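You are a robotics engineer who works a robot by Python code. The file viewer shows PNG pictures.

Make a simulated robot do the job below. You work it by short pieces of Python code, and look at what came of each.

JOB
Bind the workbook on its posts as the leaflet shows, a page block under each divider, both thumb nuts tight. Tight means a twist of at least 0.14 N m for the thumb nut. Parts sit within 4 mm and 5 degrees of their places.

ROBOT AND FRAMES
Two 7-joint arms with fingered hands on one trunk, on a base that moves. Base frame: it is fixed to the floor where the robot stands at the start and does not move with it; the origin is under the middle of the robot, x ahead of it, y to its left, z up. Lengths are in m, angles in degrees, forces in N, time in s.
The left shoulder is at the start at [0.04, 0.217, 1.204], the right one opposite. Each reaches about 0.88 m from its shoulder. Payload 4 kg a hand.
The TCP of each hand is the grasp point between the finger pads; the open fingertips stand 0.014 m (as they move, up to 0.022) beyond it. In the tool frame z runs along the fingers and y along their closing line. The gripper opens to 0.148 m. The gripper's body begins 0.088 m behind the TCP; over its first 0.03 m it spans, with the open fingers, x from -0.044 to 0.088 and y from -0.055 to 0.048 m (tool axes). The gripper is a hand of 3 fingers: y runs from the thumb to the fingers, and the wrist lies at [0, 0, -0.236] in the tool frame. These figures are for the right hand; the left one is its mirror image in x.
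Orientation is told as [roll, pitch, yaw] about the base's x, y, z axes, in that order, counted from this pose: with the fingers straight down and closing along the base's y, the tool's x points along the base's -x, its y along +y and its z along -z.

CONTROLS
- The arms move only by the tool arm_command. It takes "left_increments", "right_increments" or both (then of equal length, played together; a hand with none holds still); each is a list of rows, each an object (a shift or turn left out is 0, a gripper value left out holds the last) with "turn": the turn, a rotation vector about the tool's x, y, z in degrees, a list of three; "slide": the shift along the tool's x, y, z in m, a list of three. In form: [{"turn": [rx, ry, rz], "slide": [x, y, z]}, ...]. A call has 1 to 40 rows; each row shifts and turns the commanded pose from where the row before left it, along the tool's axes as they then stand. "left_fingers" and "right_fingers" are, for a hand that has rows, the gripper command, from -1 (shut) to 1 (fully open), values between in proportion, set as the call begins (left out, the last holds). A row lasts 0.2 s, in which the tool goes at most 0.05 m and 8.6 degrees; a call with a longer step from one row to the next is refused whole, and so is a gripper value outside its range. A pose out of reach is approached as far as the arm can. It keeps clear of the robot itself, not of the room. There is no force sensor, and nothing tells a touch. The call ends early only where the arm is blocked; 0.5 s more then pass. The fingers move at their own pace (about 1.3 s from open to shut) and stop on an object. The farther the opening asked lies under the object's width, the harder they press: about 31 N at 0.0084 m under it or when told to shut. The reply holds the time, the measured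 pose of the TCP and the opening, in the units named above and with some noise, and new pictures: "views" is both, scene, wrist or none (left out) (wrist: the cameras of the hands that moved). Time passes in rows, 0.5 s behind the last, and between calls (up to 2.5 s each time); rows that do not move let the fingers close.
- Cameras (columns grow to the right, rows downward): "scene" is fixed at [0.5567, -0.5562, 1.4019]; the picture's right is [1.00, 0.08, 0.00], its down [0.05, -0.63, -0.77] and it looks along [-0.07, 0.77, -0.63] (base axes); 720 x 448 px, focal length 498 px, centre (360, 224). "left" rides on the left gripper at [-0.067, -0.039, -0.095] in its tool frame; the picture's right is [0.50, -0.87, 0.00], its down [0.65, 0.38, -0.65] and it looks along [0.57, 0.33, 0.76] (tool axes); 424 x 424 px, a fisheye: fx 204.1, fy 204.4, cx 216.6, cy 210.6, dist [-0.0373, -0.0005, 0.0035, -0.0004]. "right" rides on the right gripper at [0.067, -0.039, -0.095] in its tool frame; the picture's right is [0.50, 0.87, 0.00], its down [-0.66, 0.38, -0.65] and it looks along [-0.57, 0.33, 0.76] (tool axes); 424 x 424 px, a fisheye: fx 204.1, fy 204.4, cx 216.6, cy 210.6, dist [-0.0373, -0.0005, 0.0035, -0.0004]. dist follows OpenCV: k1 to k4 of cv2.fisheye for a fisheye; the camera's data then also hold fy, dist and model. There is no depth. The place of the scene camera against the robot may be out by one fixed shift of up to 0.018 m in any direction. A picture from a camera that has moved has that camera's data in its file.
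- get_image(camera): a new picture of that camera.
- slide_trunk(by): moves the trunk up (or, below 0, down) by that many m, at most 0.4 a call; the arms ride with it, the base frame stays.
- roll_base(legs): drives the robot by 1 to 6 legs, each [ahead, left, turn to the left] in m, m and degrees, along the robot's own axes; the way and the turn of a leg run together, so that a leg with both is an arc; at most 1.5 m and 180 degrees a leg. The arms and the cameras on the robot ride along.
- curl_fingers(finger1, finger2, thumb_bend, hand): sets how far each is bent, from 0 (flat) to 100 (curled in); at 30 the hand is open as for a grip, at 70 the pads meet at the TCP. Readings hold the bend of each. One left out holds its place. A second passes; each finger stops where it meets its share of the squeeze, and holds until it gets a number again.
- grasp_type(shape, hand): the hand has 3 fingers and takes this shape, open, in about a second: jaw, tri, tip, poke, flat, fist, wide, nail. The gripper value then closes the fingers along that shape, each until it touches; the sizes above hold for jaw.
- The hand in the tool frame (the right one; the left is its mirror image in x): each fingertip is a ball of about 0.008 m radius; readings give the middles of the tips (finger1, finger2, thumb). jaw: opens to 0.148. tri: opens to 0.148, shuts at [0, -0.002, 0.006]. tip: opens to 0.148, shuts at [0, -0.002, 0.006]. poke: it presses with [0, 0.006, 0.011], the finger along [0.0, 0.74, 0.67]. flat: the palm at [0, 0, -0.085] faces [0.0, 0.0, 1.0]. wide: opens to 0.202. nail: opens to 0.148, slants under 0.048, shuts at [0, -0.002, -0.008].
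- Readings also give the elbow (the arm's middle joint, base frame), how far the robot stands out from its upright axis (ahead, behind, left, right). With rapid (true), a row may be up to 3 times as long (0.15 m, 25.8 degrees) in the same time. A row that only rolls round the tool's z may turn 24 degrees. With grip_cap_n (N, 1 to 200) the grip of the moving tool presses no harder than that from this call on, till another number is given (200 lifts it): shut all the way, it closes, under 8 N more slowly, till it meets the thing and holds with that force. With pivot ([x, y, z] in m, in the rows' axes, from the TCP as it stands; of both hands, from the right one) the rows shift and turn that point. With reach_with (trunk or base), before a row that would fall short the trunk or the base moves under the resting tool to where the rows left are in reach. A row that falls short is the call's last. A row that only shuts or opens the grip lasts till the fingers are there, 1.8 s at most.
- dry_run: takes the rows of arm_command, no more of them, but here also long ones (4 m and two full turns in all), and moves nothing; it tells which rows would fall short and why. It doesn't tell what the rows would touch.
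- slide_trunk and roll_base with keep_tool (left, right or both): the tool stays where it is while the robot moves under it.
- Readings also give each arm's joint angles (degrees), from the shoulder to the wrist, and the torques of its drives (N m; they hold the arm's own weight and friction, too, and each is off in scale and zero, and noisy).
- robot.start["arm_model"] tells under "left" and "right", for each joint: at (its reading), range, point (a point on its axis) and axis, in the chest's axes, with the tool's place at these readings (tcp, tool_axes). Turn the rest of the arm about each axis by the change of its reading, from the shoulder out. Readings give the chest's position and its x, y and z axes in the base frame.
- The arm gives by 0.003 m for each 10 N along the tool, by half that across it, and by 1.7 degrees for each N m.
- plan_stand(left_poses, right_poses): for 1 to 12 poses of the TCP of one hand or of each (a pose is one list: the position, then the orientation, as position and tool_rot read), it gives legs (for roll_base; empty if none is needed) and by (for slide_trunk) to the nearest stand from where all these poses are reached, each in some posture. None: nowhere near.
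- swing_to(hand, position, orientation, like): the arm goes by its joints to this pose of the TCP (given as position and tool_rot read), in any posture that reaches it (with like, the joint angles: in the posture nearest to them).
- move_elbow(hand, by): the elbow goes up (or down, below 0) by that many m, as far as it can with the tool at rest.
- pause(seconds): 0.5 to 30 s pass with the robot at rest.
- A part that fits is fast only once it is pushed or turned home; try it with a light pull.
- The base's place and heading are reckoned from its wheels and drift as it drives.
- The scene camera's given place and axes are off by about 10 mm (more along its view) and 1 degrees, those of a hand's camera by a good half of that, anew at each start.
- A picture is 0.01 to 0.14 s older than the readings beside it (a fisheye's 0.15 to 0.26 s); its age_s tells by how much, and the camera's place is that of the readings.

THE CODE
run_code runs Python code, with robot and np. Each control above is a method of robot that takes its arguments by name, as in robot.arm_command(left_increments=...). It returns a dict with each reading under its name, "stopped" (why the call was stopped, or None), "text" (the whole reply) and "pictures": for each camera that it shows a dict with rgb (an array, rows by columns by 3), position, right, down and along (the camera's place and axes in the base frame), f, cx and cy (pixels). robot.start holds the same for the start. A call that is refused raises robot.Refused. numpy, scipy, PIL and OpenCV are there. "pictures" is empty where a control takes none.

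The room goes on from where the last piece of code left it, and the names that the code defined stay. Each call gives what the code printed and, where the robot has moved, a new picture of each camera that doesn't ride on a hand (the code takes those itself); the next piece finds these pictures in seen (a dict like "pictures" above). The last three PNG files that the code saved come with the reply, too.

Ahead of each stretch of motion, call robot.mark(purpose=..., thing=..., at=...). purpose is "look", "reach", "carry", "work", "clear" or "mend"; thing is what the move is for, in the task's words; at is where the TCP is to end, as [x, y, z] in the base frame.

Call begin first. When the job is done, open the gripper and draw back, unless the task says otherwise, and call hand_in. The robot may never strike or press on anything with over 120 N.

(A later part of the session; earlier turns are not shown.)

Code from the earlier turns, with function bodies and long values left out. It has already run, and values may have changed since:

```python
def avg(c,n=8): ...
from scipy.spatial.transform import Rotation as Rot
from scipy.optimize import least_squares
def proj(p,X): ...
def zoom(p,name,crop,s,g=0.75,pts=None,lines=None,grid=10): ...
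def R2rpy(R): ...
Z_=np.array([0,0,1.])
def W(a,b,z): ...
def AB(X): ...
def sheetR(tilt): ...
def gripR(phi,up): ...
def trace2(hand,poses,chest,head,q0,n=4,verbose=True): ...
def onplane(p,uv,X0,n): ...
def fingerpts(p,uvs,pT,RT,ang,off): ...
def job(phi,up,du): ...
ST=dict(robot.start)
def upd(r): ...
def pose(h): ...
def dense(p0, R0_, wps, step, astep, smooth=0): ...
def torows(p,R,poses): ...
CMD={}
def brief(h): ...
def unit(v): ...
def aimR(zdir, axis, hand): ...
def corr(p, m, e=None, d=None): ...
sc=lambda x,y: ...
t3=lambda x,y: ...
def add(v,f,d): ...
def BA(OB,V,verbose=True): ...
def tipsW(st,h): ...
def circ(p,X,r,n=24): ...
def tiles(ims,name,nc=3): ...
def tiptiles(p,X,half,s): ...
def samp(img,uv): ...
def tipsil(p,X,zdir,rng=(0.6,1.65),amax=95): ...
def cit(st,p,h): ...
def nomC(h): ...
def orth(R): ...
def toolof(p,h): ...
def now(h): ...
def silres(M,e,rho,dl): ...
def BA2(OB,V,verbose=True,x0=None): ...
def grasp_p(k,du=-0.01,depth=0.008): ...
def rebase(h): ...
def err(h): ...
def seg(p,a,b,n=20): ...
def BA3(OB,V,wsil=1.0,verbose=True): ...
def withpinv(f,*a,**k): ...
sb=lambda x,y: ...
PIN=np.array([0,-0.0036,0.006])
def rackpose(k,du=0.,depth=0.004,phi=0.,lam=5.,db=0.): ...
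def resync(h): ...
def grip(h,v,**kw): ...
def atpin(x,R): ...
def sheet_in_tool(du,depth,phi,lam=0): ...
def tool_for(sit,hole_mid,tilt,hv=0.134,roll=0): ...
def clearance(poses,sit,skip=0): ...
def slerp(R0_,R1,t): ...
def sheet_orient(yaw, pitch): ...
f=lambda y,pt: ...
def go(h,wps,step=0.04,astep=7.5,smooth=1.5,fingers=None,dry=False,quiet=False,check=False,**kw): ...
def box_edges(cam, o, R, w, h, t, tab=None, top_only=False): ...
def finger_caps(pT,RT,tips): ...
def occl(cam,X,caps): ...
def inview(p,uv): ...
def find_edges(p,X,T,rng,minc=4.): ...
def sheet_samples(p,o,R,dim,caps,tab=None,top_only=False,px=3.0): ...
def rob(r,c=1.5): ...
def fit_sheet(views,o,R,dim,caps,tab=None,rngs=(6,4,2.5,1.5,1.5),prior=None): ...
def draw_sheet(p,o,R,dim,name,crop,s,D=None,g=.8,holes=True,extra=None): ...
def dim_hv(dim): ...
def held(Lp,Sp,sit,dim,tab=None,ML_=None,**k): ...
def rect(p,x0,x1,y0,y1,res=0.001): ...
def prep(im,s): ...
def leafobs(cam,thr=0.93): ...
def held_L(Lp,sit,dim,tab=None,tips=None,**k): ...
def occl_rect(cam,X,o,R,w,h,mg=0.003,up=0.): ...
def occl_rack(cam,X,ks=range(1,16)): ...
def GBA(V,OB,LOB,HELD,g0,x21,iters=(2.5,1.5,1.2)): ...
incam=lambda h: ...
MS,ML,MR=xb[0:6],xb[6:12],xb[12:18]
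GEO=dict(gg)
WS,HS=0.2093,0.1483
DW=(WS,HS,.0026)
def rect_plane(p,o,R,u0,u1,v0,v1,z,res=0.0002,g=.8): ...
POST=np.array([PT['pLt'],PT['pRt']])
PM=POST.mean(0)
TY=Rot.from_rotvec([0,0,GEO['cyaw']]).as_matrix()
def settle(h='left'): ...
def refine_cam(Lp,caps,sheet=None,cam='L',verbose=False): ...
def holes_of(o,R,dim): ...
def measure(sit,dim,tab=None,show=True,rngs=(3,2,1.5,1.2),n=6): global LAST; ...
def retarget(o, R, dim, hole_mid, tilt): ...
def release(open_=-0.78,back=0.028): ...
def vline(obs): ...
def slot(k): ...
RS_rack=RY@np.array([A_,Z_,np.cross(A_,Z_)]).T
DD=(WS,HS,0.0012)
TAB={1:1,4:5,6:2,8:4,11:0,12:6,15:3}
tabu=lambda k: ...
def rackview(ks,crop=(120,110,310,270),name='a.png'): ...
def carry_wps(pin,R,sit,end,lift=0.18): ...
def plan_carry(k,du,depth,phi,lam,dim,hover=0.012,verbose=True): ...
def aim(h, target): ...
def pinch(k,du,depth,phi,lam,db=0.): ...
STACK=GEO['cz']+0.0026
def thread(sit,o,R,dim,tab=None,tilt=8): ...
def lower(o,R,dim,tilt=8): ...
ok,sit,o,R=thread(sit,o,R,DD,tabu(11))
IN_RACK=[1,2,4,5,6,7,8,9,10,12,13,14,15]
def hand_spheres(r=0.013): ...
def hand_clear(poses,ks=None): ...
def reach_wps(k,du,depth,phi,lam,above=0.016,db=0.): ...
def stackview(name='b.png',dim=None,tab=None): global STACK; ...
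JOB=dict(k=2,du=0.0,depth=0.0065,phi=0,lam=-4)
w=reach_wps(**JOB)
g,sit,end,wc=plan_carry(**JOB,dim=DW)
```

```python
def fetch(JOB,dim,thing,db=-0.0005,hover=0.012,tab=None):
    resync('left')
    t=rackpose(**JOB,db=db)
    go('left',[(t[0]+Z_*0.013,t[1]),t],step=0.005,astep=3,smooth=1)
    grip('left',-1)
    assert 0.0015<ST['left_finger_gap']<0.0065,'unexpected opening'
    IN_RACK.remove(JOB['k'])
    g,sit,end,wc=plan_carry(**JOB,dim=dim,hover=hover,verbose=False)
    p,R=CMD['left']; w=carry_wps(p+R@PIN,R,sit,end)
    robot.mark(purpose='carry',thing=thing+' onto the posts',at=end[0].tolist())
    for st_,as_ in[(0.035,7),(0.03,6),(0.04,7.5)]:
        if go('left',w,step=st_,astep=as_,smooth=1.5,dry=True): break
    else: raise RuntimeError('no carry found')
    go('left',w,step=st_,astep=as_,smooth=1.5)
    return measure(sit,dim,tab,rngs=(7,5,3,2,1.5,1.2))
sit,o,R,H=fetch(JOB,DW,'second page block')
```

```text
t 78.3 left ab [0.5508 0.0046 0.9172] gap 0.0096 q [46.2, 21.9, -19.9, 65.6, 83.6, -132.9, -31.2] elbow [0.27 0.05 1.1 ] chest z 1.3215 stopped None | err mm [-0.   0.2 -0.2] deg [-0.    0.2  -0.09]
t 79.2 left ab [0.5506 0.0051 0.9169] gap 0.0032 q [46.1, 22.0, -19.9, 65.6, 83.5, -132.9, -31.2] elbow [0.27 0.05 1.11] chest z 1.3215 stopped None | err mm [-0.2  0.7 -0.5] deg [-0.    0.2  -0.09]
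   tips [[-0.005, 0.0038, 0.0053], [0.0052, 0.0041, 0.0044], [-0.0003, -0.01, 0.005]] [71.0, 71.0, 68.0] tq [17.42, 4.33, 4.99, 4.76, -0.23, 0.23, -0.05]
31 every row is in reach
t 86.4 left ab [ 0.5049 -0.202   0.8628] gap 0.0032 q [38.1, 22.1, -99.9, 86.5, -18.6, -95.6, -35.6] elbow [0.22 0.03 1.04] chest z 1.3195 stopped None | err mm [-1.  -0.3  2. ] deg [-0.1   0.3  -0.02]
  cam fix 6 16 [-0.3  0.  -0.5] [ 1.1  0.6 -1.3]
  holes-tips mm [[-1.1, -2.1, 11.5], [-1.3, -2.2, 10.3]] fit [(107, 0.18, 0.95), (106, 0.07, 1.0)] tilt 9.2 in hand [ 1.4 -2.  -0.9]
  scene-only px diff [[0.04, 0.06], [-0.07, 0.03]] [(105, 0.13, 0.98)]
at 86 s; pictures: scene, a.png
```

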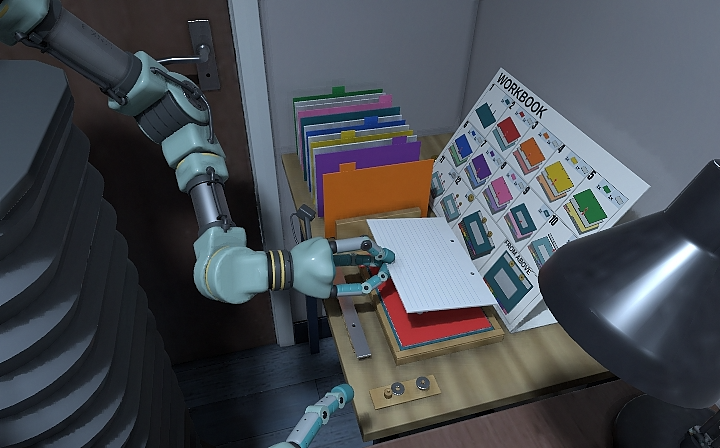

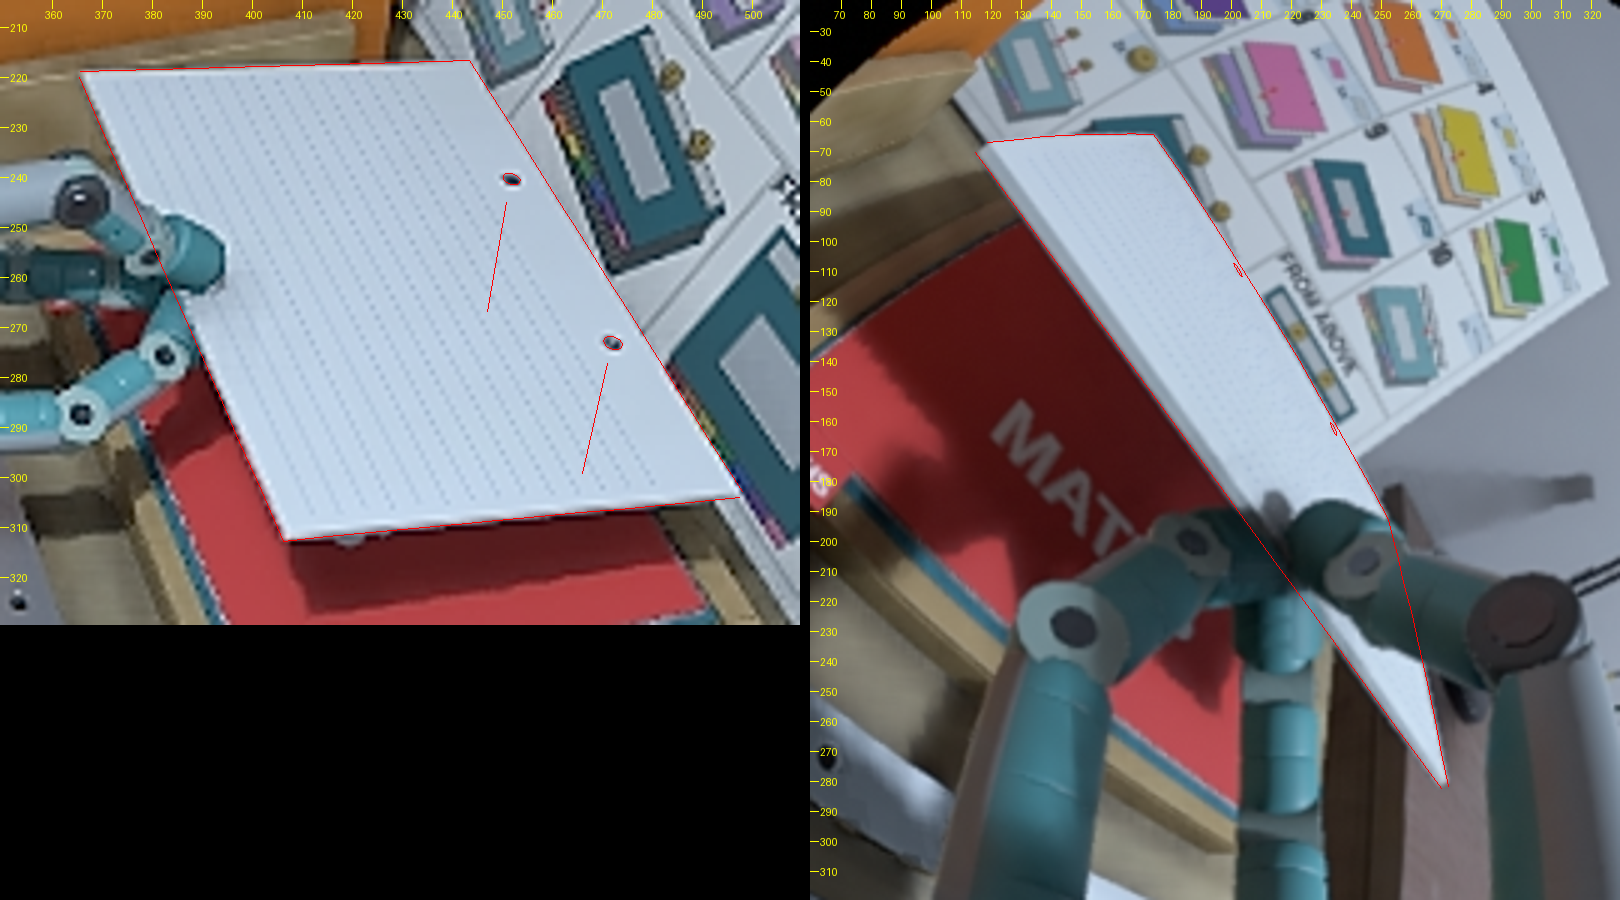

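```python
def place(sit,o,R,dim,thing,tab=None,open_=-0.78):
    ok,sit,o,R=thread(sit,o,R,dim,tab)
    assert ok,'not threaded'
    lower(o,R,dim)
    robot.mark(purpose='clear',thing=thing,at=(CMD['left'][0]+W(-.04,0,.028)).tolist())
    release(open_)
    stackview(dim=dim)
place(sit,o,R,DW,'second page block')
```

```text
cam fix 6 9 [ 0.2 -0.6 -0.5] [ 2.8  1.  -6.2]
  holes-tips mm [[0.4, 2.1, 3.9], [0.7, 2.0, 3.8]] fit [(106, 0.23, 1.0), (107, 0.14, 0.93)] tilt 8.0 in hand [ 2.3 -2.3 -1.7]
  scene-only px diff [[-0.26, -0.05], [-0.29, -0.12]] [(106, 0.14, 1.0)]
  cam fix 6 15 [-1.4  0.1  0.2] [0.9 0.4 0.1]
  holes-tips mm [[-1.1, -0.4, -9.4], [-1.2, -0.5, -9.6]] fit [(103, 0.14, 0.88), (107, 0.1, 0.99)] tilt 8.0 in hand [ 1.7 -2.9 -2.9]
  scene-only px diff [[0.24, 0.33], [0.14, 0.26]] [(105, 0.09, 1.0)]
  turn in grip [ 0.    0.1  -0.09]
t 90.7 left ab [ 0.5072 -0.2017  0.8082] gap 0.0031 q [35.4, 16.7, -102.8, 70.0, -24.6, -91.2, -25.3] elbow [ 0.21 -0.    1.03] chest z 1.3197 stopped None | err mm [-0.1 -0.9  0.2] deg [-0.    0.29 -0.14]
t 93.5 left ab [ 0.4674 -0.201   0.8357] gap 0.0166 q [32.7, 21.5, -100.5, 83.8, -23.7, -98.3, -30.6] elbow [0.19 0.03 1.02] chest z 1.3197 stopped None | err mm [-0.2  0.3  1. ] deg [-0.    0.29 -0.14]
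at 93 s; pictures: scene, a.png, b.png
```

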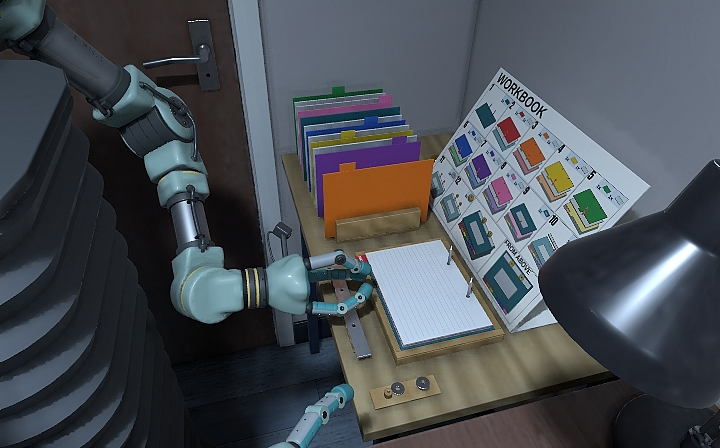

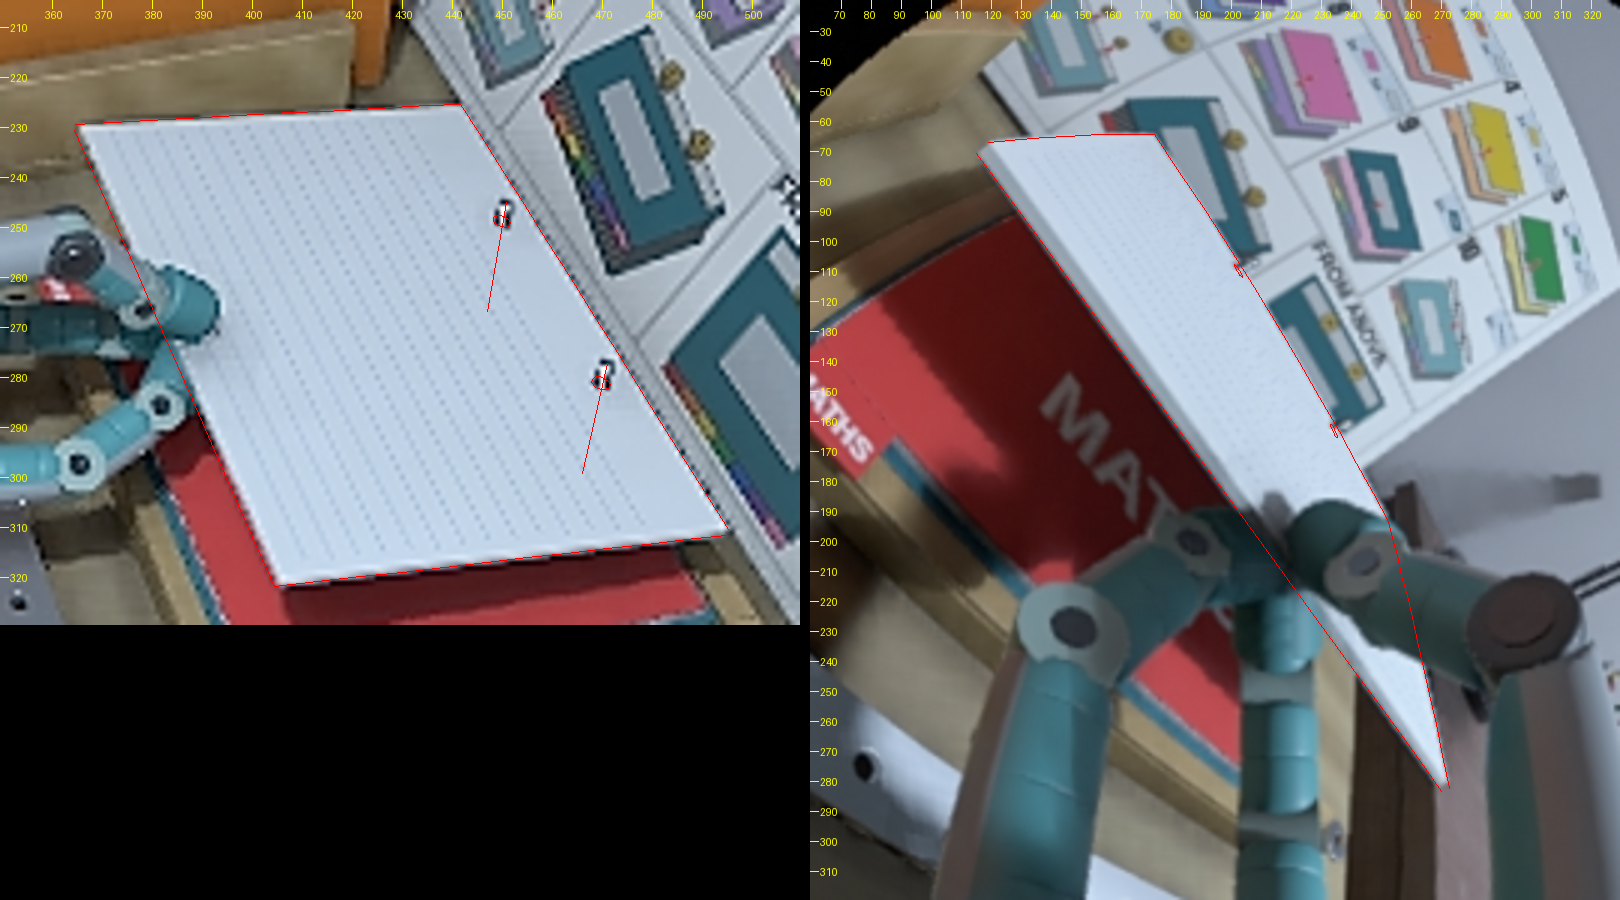

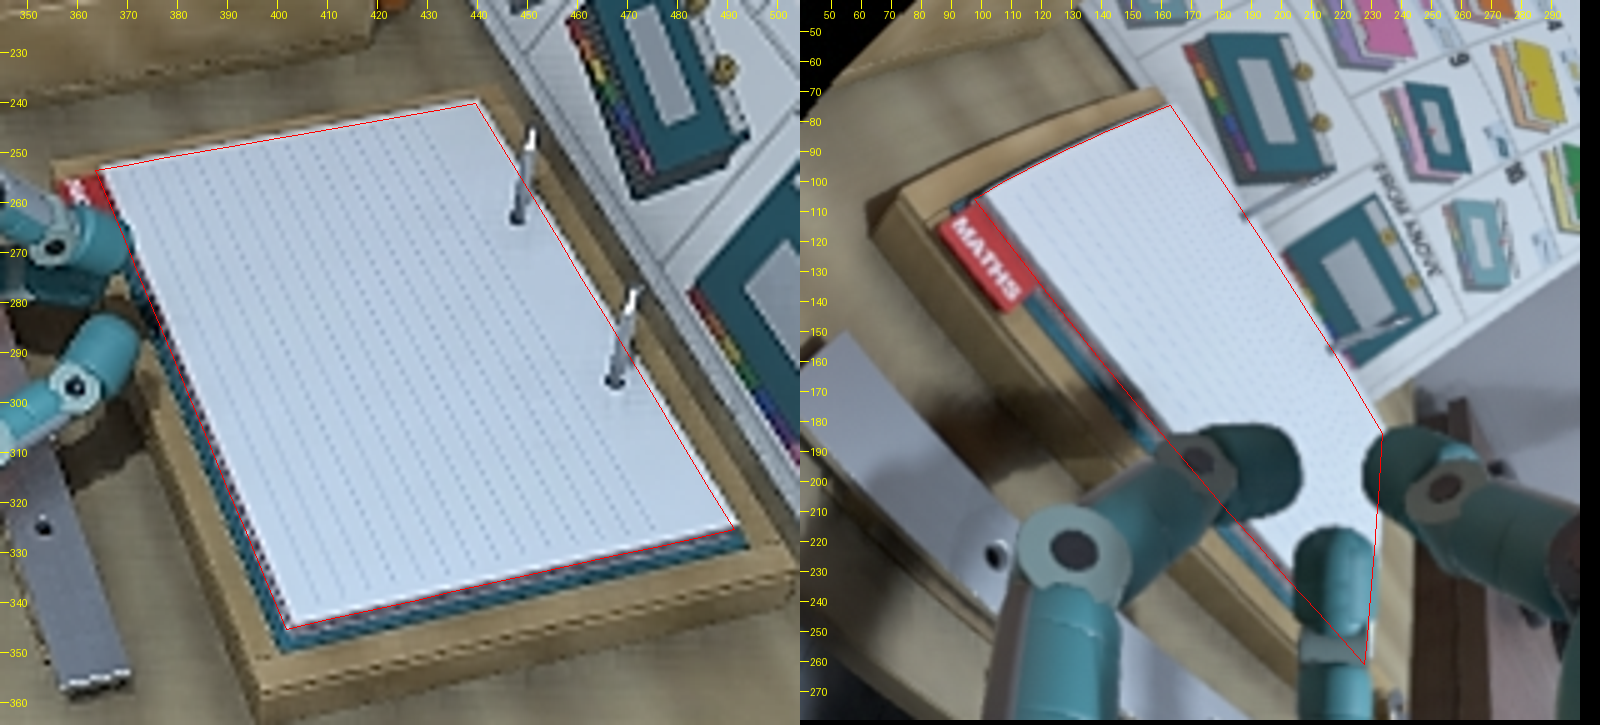

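```python
def approach(JOB,thing,fingers=None,above=0.019,view=None):
    w=reach_wps(**JOB,above=above); c=hand_clear(dense(*CMD['left'],w,0.04,7.5,2)); print('clear rack/wall',c[:-3,0].min().round(3),c[-1,0].round(3),c[:,1].min().round(3))
    assert c[:-3,0].min()>0.012 and c[:,1].min()>0.008
    robot.mark(purpose='reach',thing=thing,at=rackpose(**JOB)[0].tolist())
    go('left',w,smooth=2,fingers=fingers,check=True)
    if view: return rackview(view)
JOB=dict(k=1,du=-0.003,depth=0.008,phi=0,lam=0)
approach(JOB,'orange divider',above=0.021)
sit,o,R,H=fetch(JOB,DD,'orange divider',tab=tabu(1))
```

```text
clear rack/wall 0.037 0.007 0.304
t 98.3 left ab [ 0.5468 -0.016   0.9368] gap 0.0166 q [54.6, 30.4, -47.1, 70.9, 96.4, -122.7, -20.7] elbow [0.28 0.08 1.15] chest z 1.3196 stopped None | err mm [-1.3  2.   0.1] deg [-0.2   0.1  -0.09]
t 100.0 left ab [ 0.5488 -0.0205  0.9187] gap 0.0166 q [53.3, 29.2, -47.0, 68.9, 93.1, -119.7, -23.4] elbow [0.28 0.08 1.14] chest z 1.3196 stopped None | err mm [ 0.7 -2.   3. ] deg [-0.2   0.1  -0.09]
t 101.3 left ab [ 0.549  -0.0201  0.9182] gap 0.0016 q [53.3, 29.2, -47.0, 68.8, 93.0, -119.6, -23.5] elbow [0.28 0.08 1.14] chest z 1.3196 stopped None | err mm [ 1.  -1.6  2.5] deg [-0.2   0.1  -0.09]
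   tips [[-0.0039, 0.0034, 0.0057], [0.0051, 0.0029, 0.0052], [-0.0003, -0.0068, 0.0045]] [71.0, 71.0, 69.0] tq [17.54, 3.11, 6.82, 3.85, -0.25, 0.12, -0.02]
31 every row is in reach
t 108.5 left ab [ 0.5101 -0.2011  0.8619] gap 0.0015 q [38.1, 22.2, -99.5, 86.0, -19.0, -94.8, -36.1] elbow [0.22 0.03 1.04] chest z 1.3211 stopped None | err mm [ 2.7 -2.4  1.3] deg [-0.    0.3  -0.02]
  cam fix 6 14 [-1.1 -0.2 -0.5] [ 1.1  2.2 -2.2]
  holes-tips mm [[3.1, -0.4, 11.3], [4.2, -0.5, 12.4]] fit [(103, 0.19, 0.96), (95, 0.16, 0.99)] tilt 8.8 in hand [ 4.9 -1.4 -1. ]
  scene-only px diff [[-0.08, 0.19], [-0.17, -0.03]] [(103, 0.12, 1.0)]
at 109 s; pictures: scene, a.png
```

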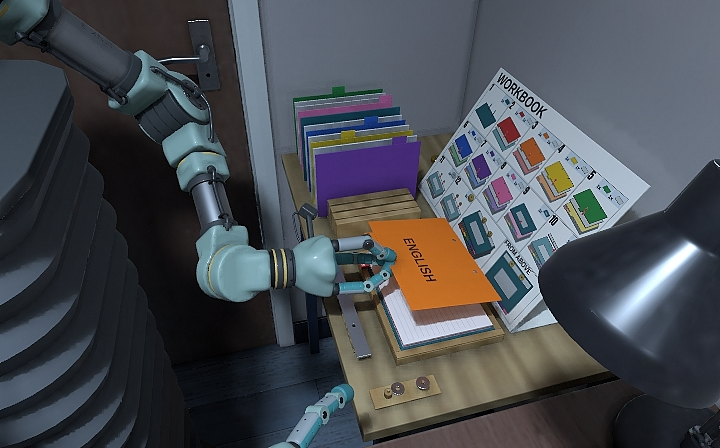

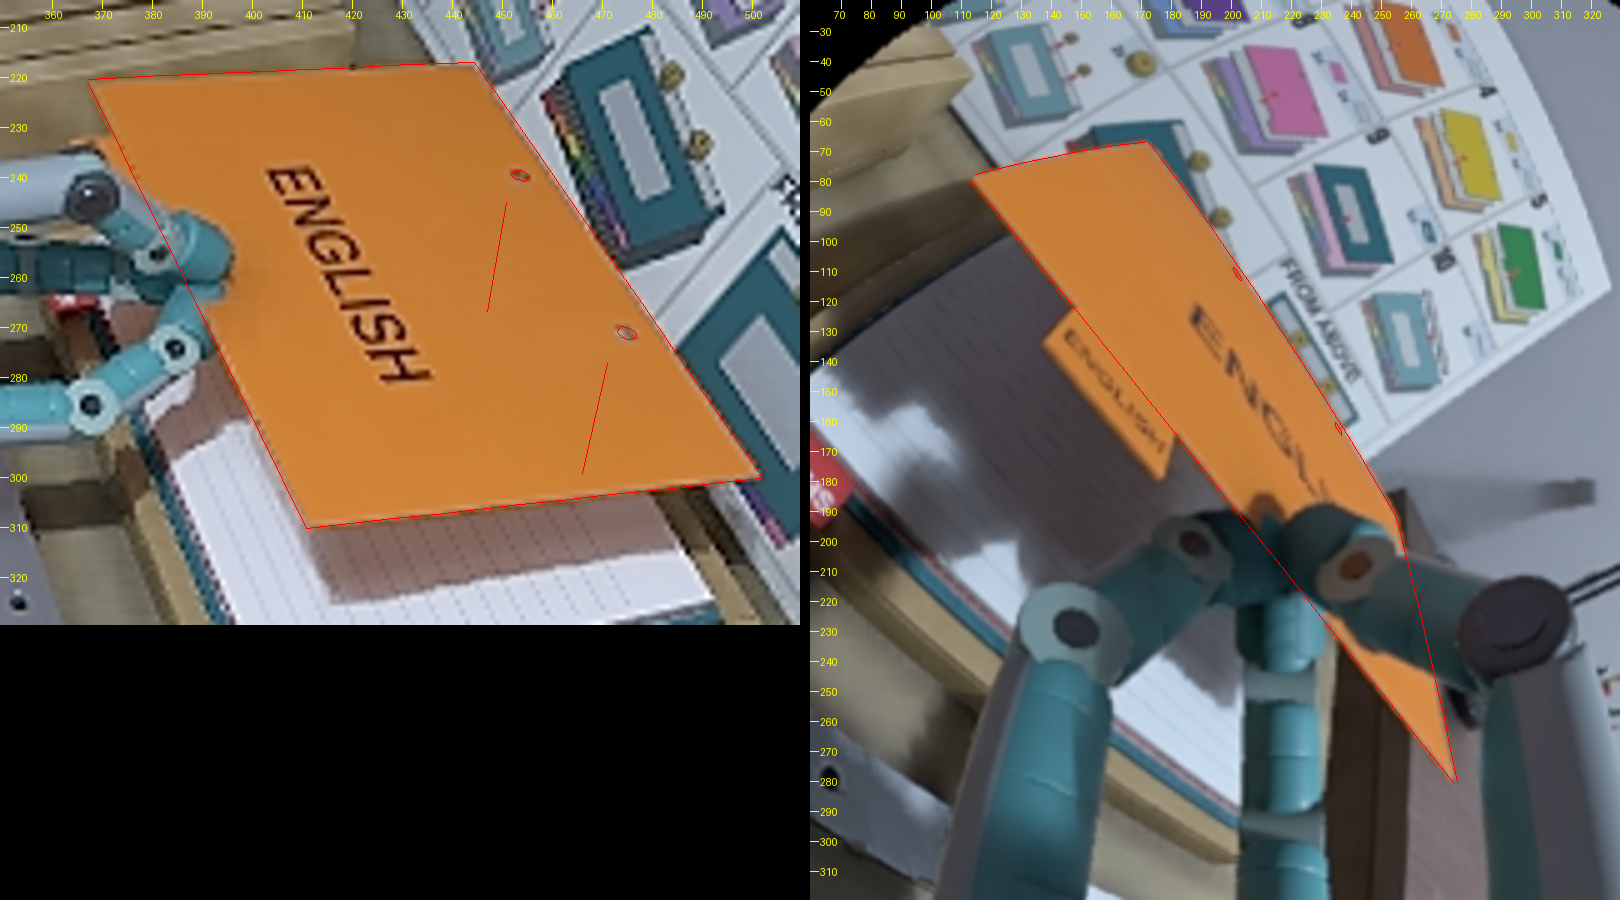

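```python
print('then',AB(LAST['pT']),'now',AB(now('left')[0]))
for i in range(2):
    r=upd(robot.pause(seconds=0.5)); print(r['t'],AB(np.array(r['left_position'])),r['left_tool_rot'],r['chest position'],AB(now('left')[0]))
sit,o,R,H=measure(sit,DD,tabu(1),show=False)
```

```text
then [ 0.5105 -0.1996  0.8636] now [ 0.5105 -0.1996  0.8636]
109.0 [ 0.5108 -0.2003  0.8638] [-81.7, -0.1, 110.8] [0.0726, -0.2894, 1.3211] [ 0.5093 -0.1991  0.8636]
109.5 [ 0.5107 -0.2002  0.8636] [-81.7, -0.1, 110.8] [0.0726, -0.2894, 1.3211] [ 0.5093 -0.199   0.8634]
  cam fix 6 17 [ 0.4 -0.5 -0.6] [ 0.6  0.5 -2.6]
  holes-tips mm [[3.6, 0.1, 11.3], [4.8, -0.0, 12.4]] fit [(104, 0.22, 1.0), (96, 0.19, 0.97)] tilt 8.7 in hand [ 5.1 -1.6  0.7]
  scene-only px diff [[-0.16, 0.03], [-0.29, -0.17]] [(103, 0.1, 0.99)]
at 110 s; pictures: scene
```

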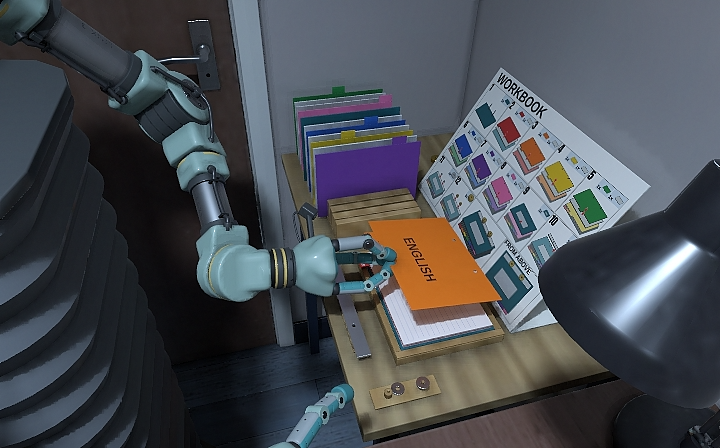

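```python
def resync(h,gain=0.65):
    p1,R1=now(h); p2,R2_=pose(h); p=(p1+p2)/2; R=slerp(R1,R2_,.5)
    if h in CMD: pc_,Rc_=CMD[h]; CMD[h]=(pc_+gain*(p-pc_),slerp(Rc_,R,gain))
    else: CMD[h]=(p,R)
place(sit,o,R,DD,'orange divider',tabu(1))
```

```text
cam fix 6 17 [-0.4  0.   0.8] [-0.5 -2.7 -1. ]
  holes-tips mm [[-0.8, 0.5, 5.8], [-0.2, 0.4, 6.3]] fit [(104, 0.24, 1.0), (91, 0.2, 0.97)] tilt 8.0 in hand [ 4.8 -3.8 -0.9]
  scene-only px diff [[-0.03, 0.25], [-0.21, 0.09]] [(103, 0.11, 1.0)]
  cam fix 6 15 [ 0.2 -0.1  0.5] [ 0.  -2.1 -2.1]
  holes-tips mm [[0.3, 0.7, -8.7], [0.0, 0.5, -8.5]] fit [(103, 0.16, 1.0), (95, 0.23, 0.91)] tilt 6.9 in hand [ 4.2 -3.   0.7]
  scene-only px diff [[-0.13, -0.09], [-0.27, -0.22]] [(103, 0.09, 1.0)]
  turn in grip [0.8  0.33 0.06]
t 113.2 left ab [ 0.5053 -0.1985  0.8123] gap 0.0015 q [36.4, 18.6, -103.4, 73.9, -22.9, -91.1, -29.6] elbow [0.21 0.01 1.03] chest z 1.321 stopped None | err mm [ 1.7 -0.8  2.3] deg [0.24 0.06 0.07]
t 116.1 left ab [ 0.4665 -0.1979  0.8396] gap 0.0153 q [33.7, 22.9, -101.2, 86.8, -21.9, -97.9, -34.6] elbow [0.19 0.04 1.03] chest z 1.321 stopped None | err mm [ 2.5 -0.4  1.8] deg [0.24 0.16 0.07]
at 116 s; pictures: scene, a.png, b.png
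```

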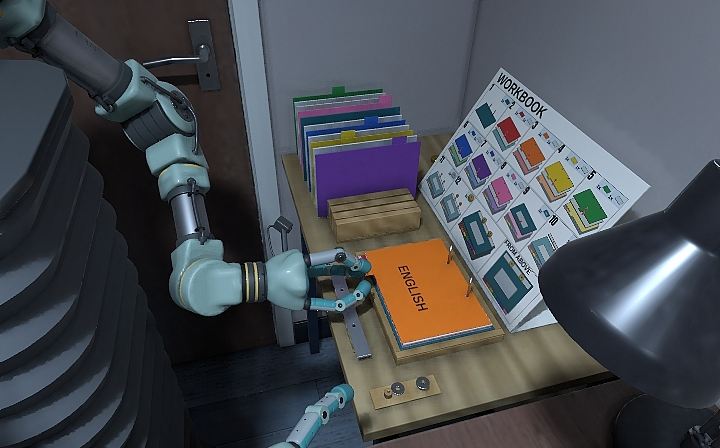

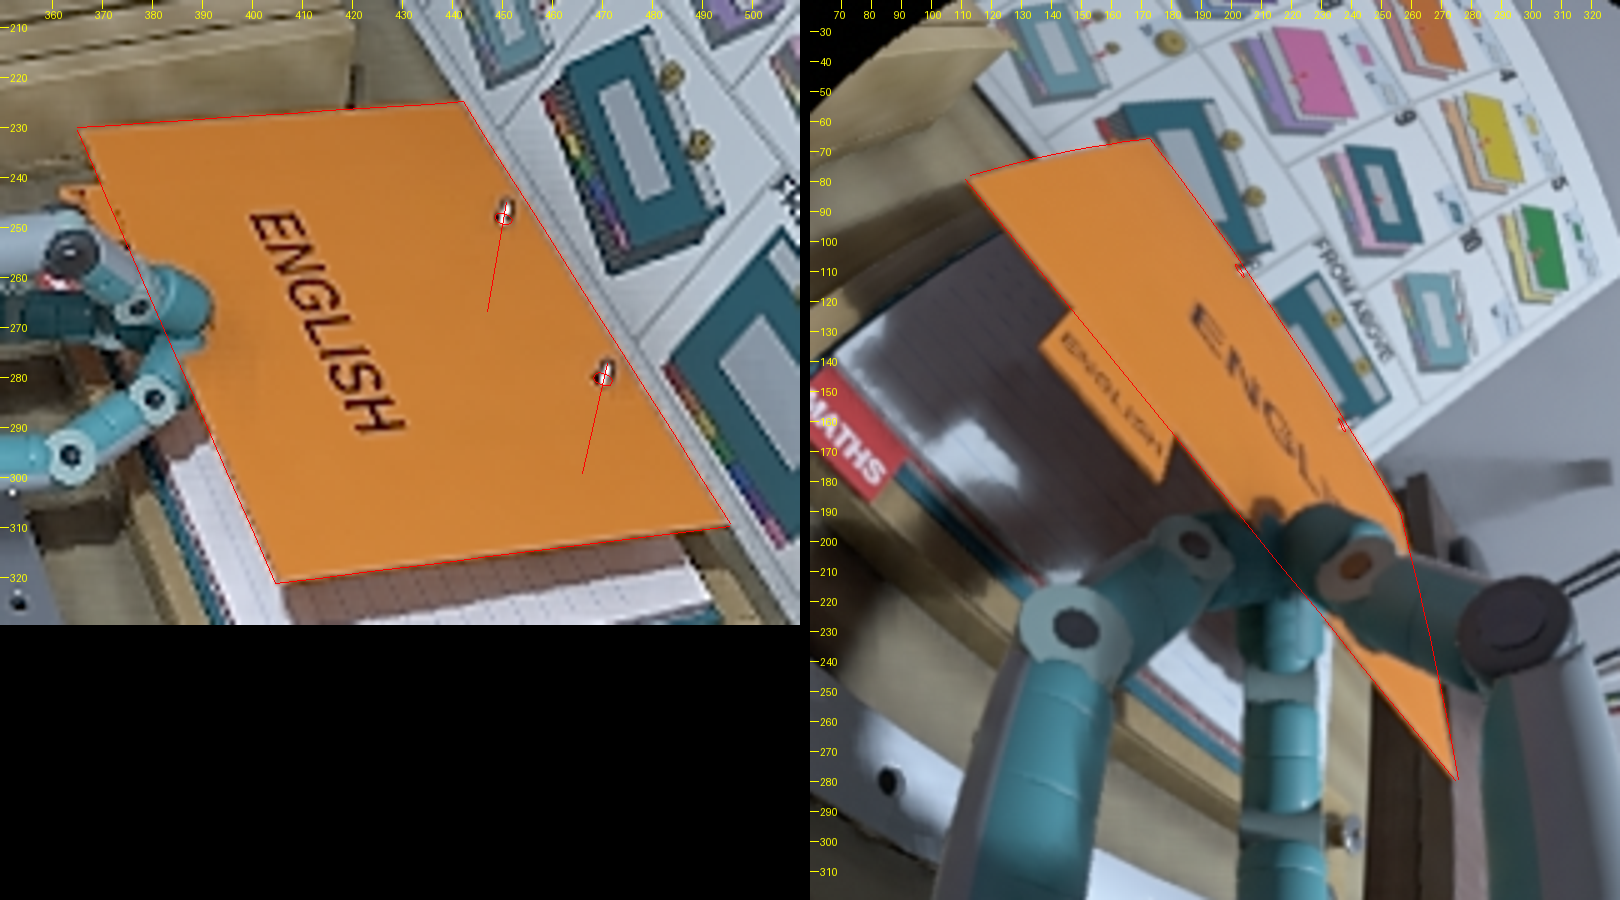

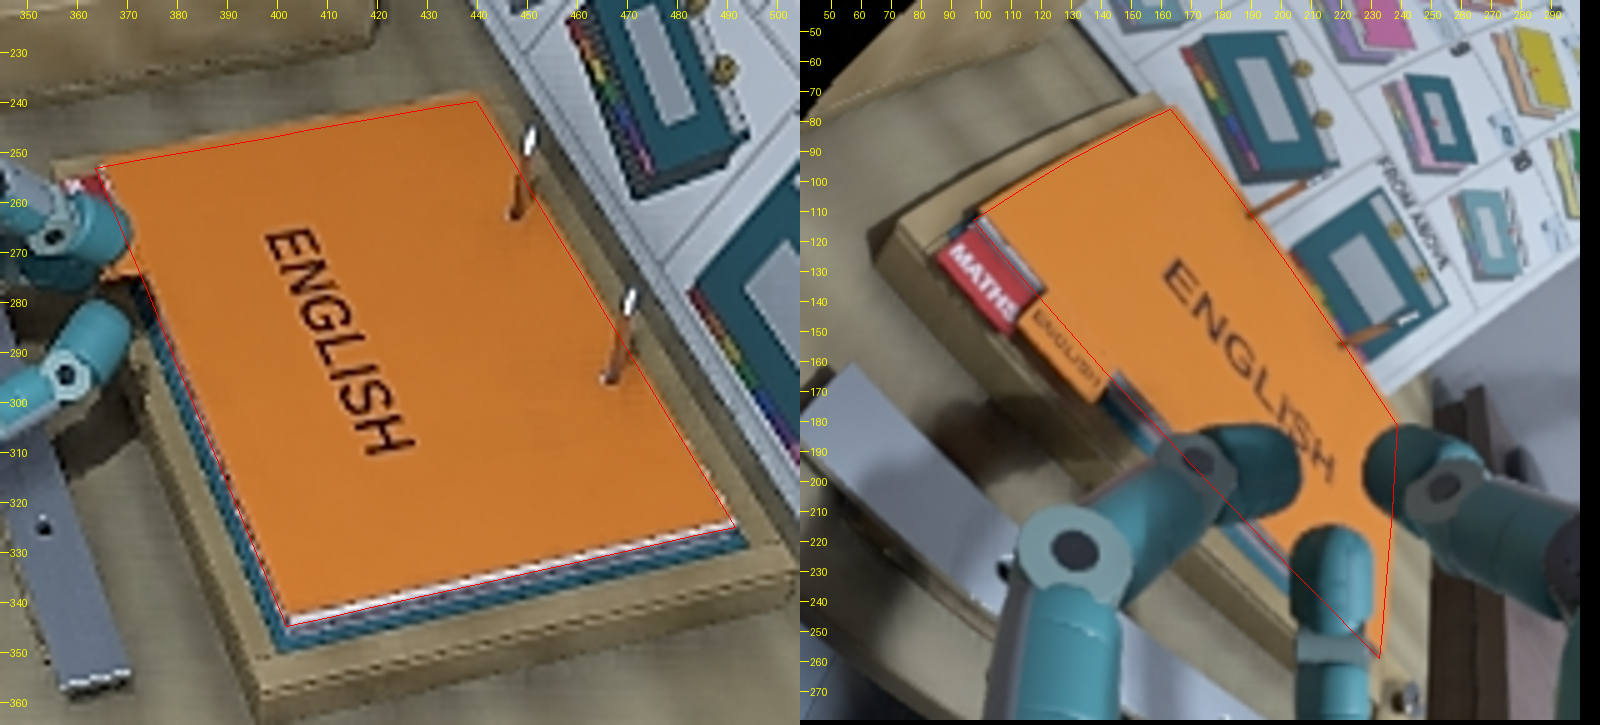

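```python
def stackfit(dim,tab=None,z0=None,name='b.png'):
    global STACK
    S=avg('scene',6); ps=corr(S,MS); R=TY@sheetR(0); c=PM.copy(); c[2]=z0-dim[2]/2
    o=c+R@[0,dim[1]-dim_hv(dim),0]; caps=finger_caps(*now('left'),ST['left_fingertips'])
    pc=refine_cam(avg('left',4),caps)
    for rng in(3,2,1.3,1.):
        D=[]
        for p in(ps,pc):
            Xl,Tl=sheet_samples(p,o,R,dim,caps,tab,top_only=True); q,n,ok,g=find_edges(p,o+Xl@R.T,Tl@R.T,rng); D.append((p,Xl[ok],q[ok],n[ok]))
        def f(x):
            R1=R@Rot.from_rotvec(x[3:]).as_matrix(); o1=o+x[:3]
            return np.concatenate([rob(((proj(p,o1+Xl@R1.T)-q)*n).sum(1)/(.15*rng+.1)) for p,Xl,q,n in D]+[((holes_of(o1,R1,dim)-POST)[:,:2]/.0003).ravel()])
        x=least_squares(f,np.zeros(6),x_scale=.01).x; o=o+x[:3]; R=R@Rot.from_rotvec(x[3:]).as_matrix()
    top=(o+R@[0,-dim[1]/2,-dim[2]/2])[2]; e=np.degrees(Rot.from_matrix((TY@sheetR(0)).T@R).as_rotvec())
    print('  top sheet: height over back cover mm',round((top-GEO['cz'])*1000,1),'tilt/roll/turn deg',e.round(2),'holes',(AB(holes_of(o,R,dim)-POST)[:,:2]*1000).round(1).tolist())
    ls=lambda p:[proj(p,o+np.linspace(a,b,12)@R.T) for a,b,_ in box_edges(p['position'],o,R,*dim,top_only=True)]
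    tiles([zoom(ps,None,(345,215,505,360),4,.9,lines=ls(ps)),zoom(pc,None,(40,50,300,250),3,.8,lines=ls(pc))],name,2)
    STACK=top
stackfit(DD,tabu(1),STACK+0.002)
```

```text
top sheet: height over back cover mm 10.5 tilt/roll/turn deg [-0.06 -0.21  0.23] holes [[0.3, 0.5], [-0.1, 0.4]]
at 116 s; pictures: b.png
```

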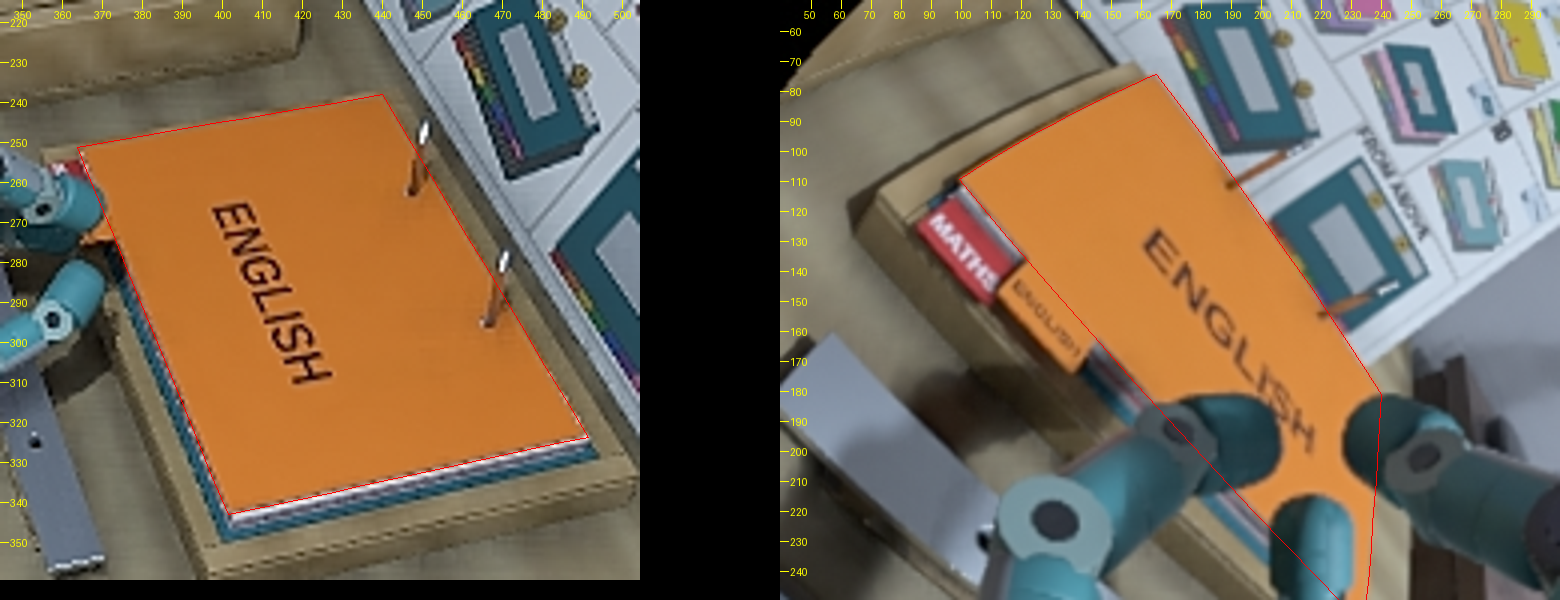

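```python
def place(sit,o,R,dim,thing,tab=None,open_=-0.78):
    ok,sit,o,R=thread(sit,o,R,dim,tab)
    assert ok,'not threaded'
    lower(o,R,dim)
    robot.mark(purpose='clear',thing=thing,at=(CMD['left'][0]+W(-.04,0,.028)).tolist())
    release(open_)
    stackfit(dim,tab,STACK+dim[2])
DW=(WS,HS,0.003); DD=(WS,HS,0.0013)
resync('left',0.7)
JOB=dict(k=5,du=0.003,depth=0.006,phi=0,lam=4)
_=approach(JOB,'third page block',fingers=-0.875,above=0.018,view=[4,5,6,7,8])
print(AB(slot(5)))
```

```text
clear rack/wall 0.035 0.006 0.225
t 121.3 left ab [0.5503 0.0714 0.9368] gap 0.0102 q [59.6, 37.7, -56.3, 64.4, 96.5, -113.6, -32.7] elbow [0.28 0.12 1.18] chest z 1.32 stopped None | err mm [-2.7  0.2  1.4] deg [-0.    0.2  -0.09]
settled err mm [-1.9  1.2  2.1] deg [-0.    0.23 -0.08]
tips [[0.5417658826531437, 0.06694603601234177, 0.9325031586654028], [0.5612655514709509, 0.06654361262456777, 0.9310780371222325], [0.5507716923628775, 0.08539490311415376, 0.9323460149994635]]
[0.55   0.0752 0.9177]
at 121 s; pictures: scene, a.png
```

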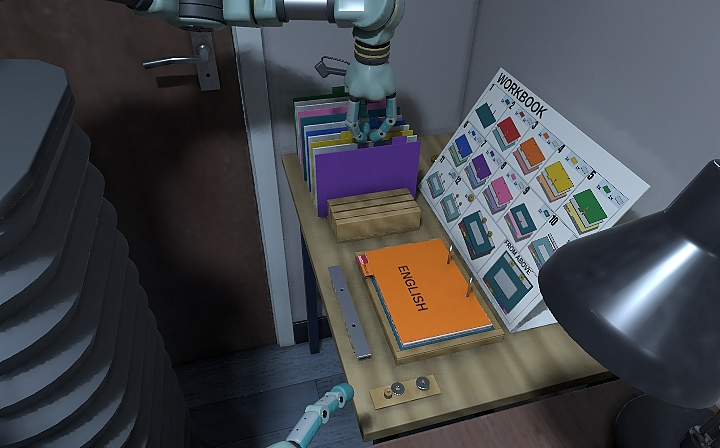

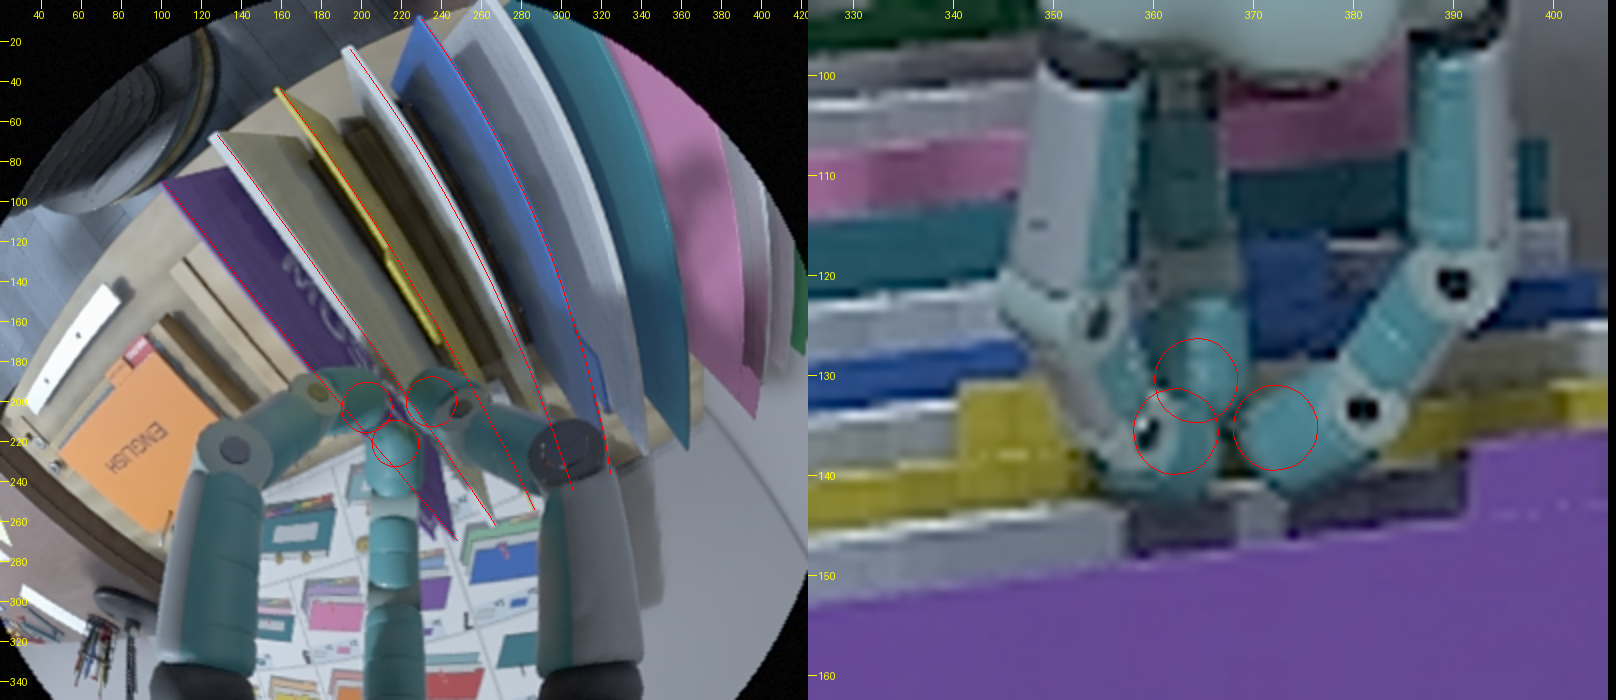

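```python
def fetch(JOB,dim,thing,db=-0.0005,hover=0.012,tab=None,rs=0.65):
    resync('left',rs)
    t=rackpose(**JOB,db=db)
    go('left',[(t[0]+Z_*0.013,t[1]),t],step=0.005,astep=3,smooth=1)
    grip('left',-1)
    tp=np.array(ST['left_fingertips']); gap=tp[:2,1].mean()-tp[2,1]
    assert 0.0085<gap<0.017,'unexpected opening'
    IN_RACK.remove(JOB['k'])
    g,sit,end,wc=plan_carry(**JOB,dim=dim,hover=hover,verbose=False)
    p,R=CMD['left']; w=carry_wps(p+R@PIN,R,sit,end)
    robot.mark(purpose='carry',thing=thing+' onto the posts',at=end[0].tolist())
    for st_,as_ in[(0.035,7),(0.03,6),(0.04,7.5)]:
        if go('left',w,step=st_,astep=as_,smooth=1.5,dry=True): break
    else: raise RuntimeError('no carry found')
    go('left',w,step=st_,astep=as_,smooth=1.5)
    return measure(sit,dim,tab,rngs=(7,5,3,2,1.5,1.2))
sit,o,R,H=fetch(JOB,DW,'third page block')
```

```text
t 122.7 left ab [0.5543 0.0726 0.9173] gap 0.0102 q [58.3, 36.2, -56.1, 61.3, 93.4, -110.2, -35.8] elbow [0.28 0.12 1.17] chest z 1.32 stopped None | err mm [ 1.2  1.9 -0.1] deg [-0.    0.2  -0.09]
t 123.6 left ab [0.5539 0.0707 0.9165] gap 0.0044 q [58.2, 36.2, -56.1, 61.3, 93.4, -110.2, -35.8] elbow [0.28 0.12 1.17] chest z 1.32 stopped None | err mm [ 0.9  0.  -0.9] deg [-0.    0.3  -0.09]
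   tips [[-0.0048, 0.0039, 0.0049], [0.0058, 0.0033, 0.0047], [-0.0004, -0.0108, 0.0057]] [71.0, 71.0, 68.0] tq [17.44, 4.38, 7.08, 2.94, -0.44, 0.11, -0.09]
31 every row is in reach
t 130.9 left ab [ 0.5066 -0.2058  0.8625] gap 0.005 q [34.7, 21.8, -94.5, 85.5, -23.3, -91.8, -39.2] elbow [0.21 0.03 1.03] chest z 1.3205 stopped None | err mm [ 1.1 -1.1  1.7] deg [-0.4  -0.11  0.28]
  cam fix 6 17 [ 0.4 -0.6  0.5] [ 0.1 -1.8 -1.5]
  holes-tips mm [[0.3, -1.0, 10.8], [-0.3, -1.1, 11.1]] fit [(104, 0.2, 0.96), (108, 0.11, 0.98)] tilt 9.0 in hand [-2.6 -3.9 -0. ]
  scene-only px diff [[-0.08, -0.01], [-0.15, -0.05]] [(104, 0.11, 0.99)]
at 131 s; pictures: scene, a.png
```

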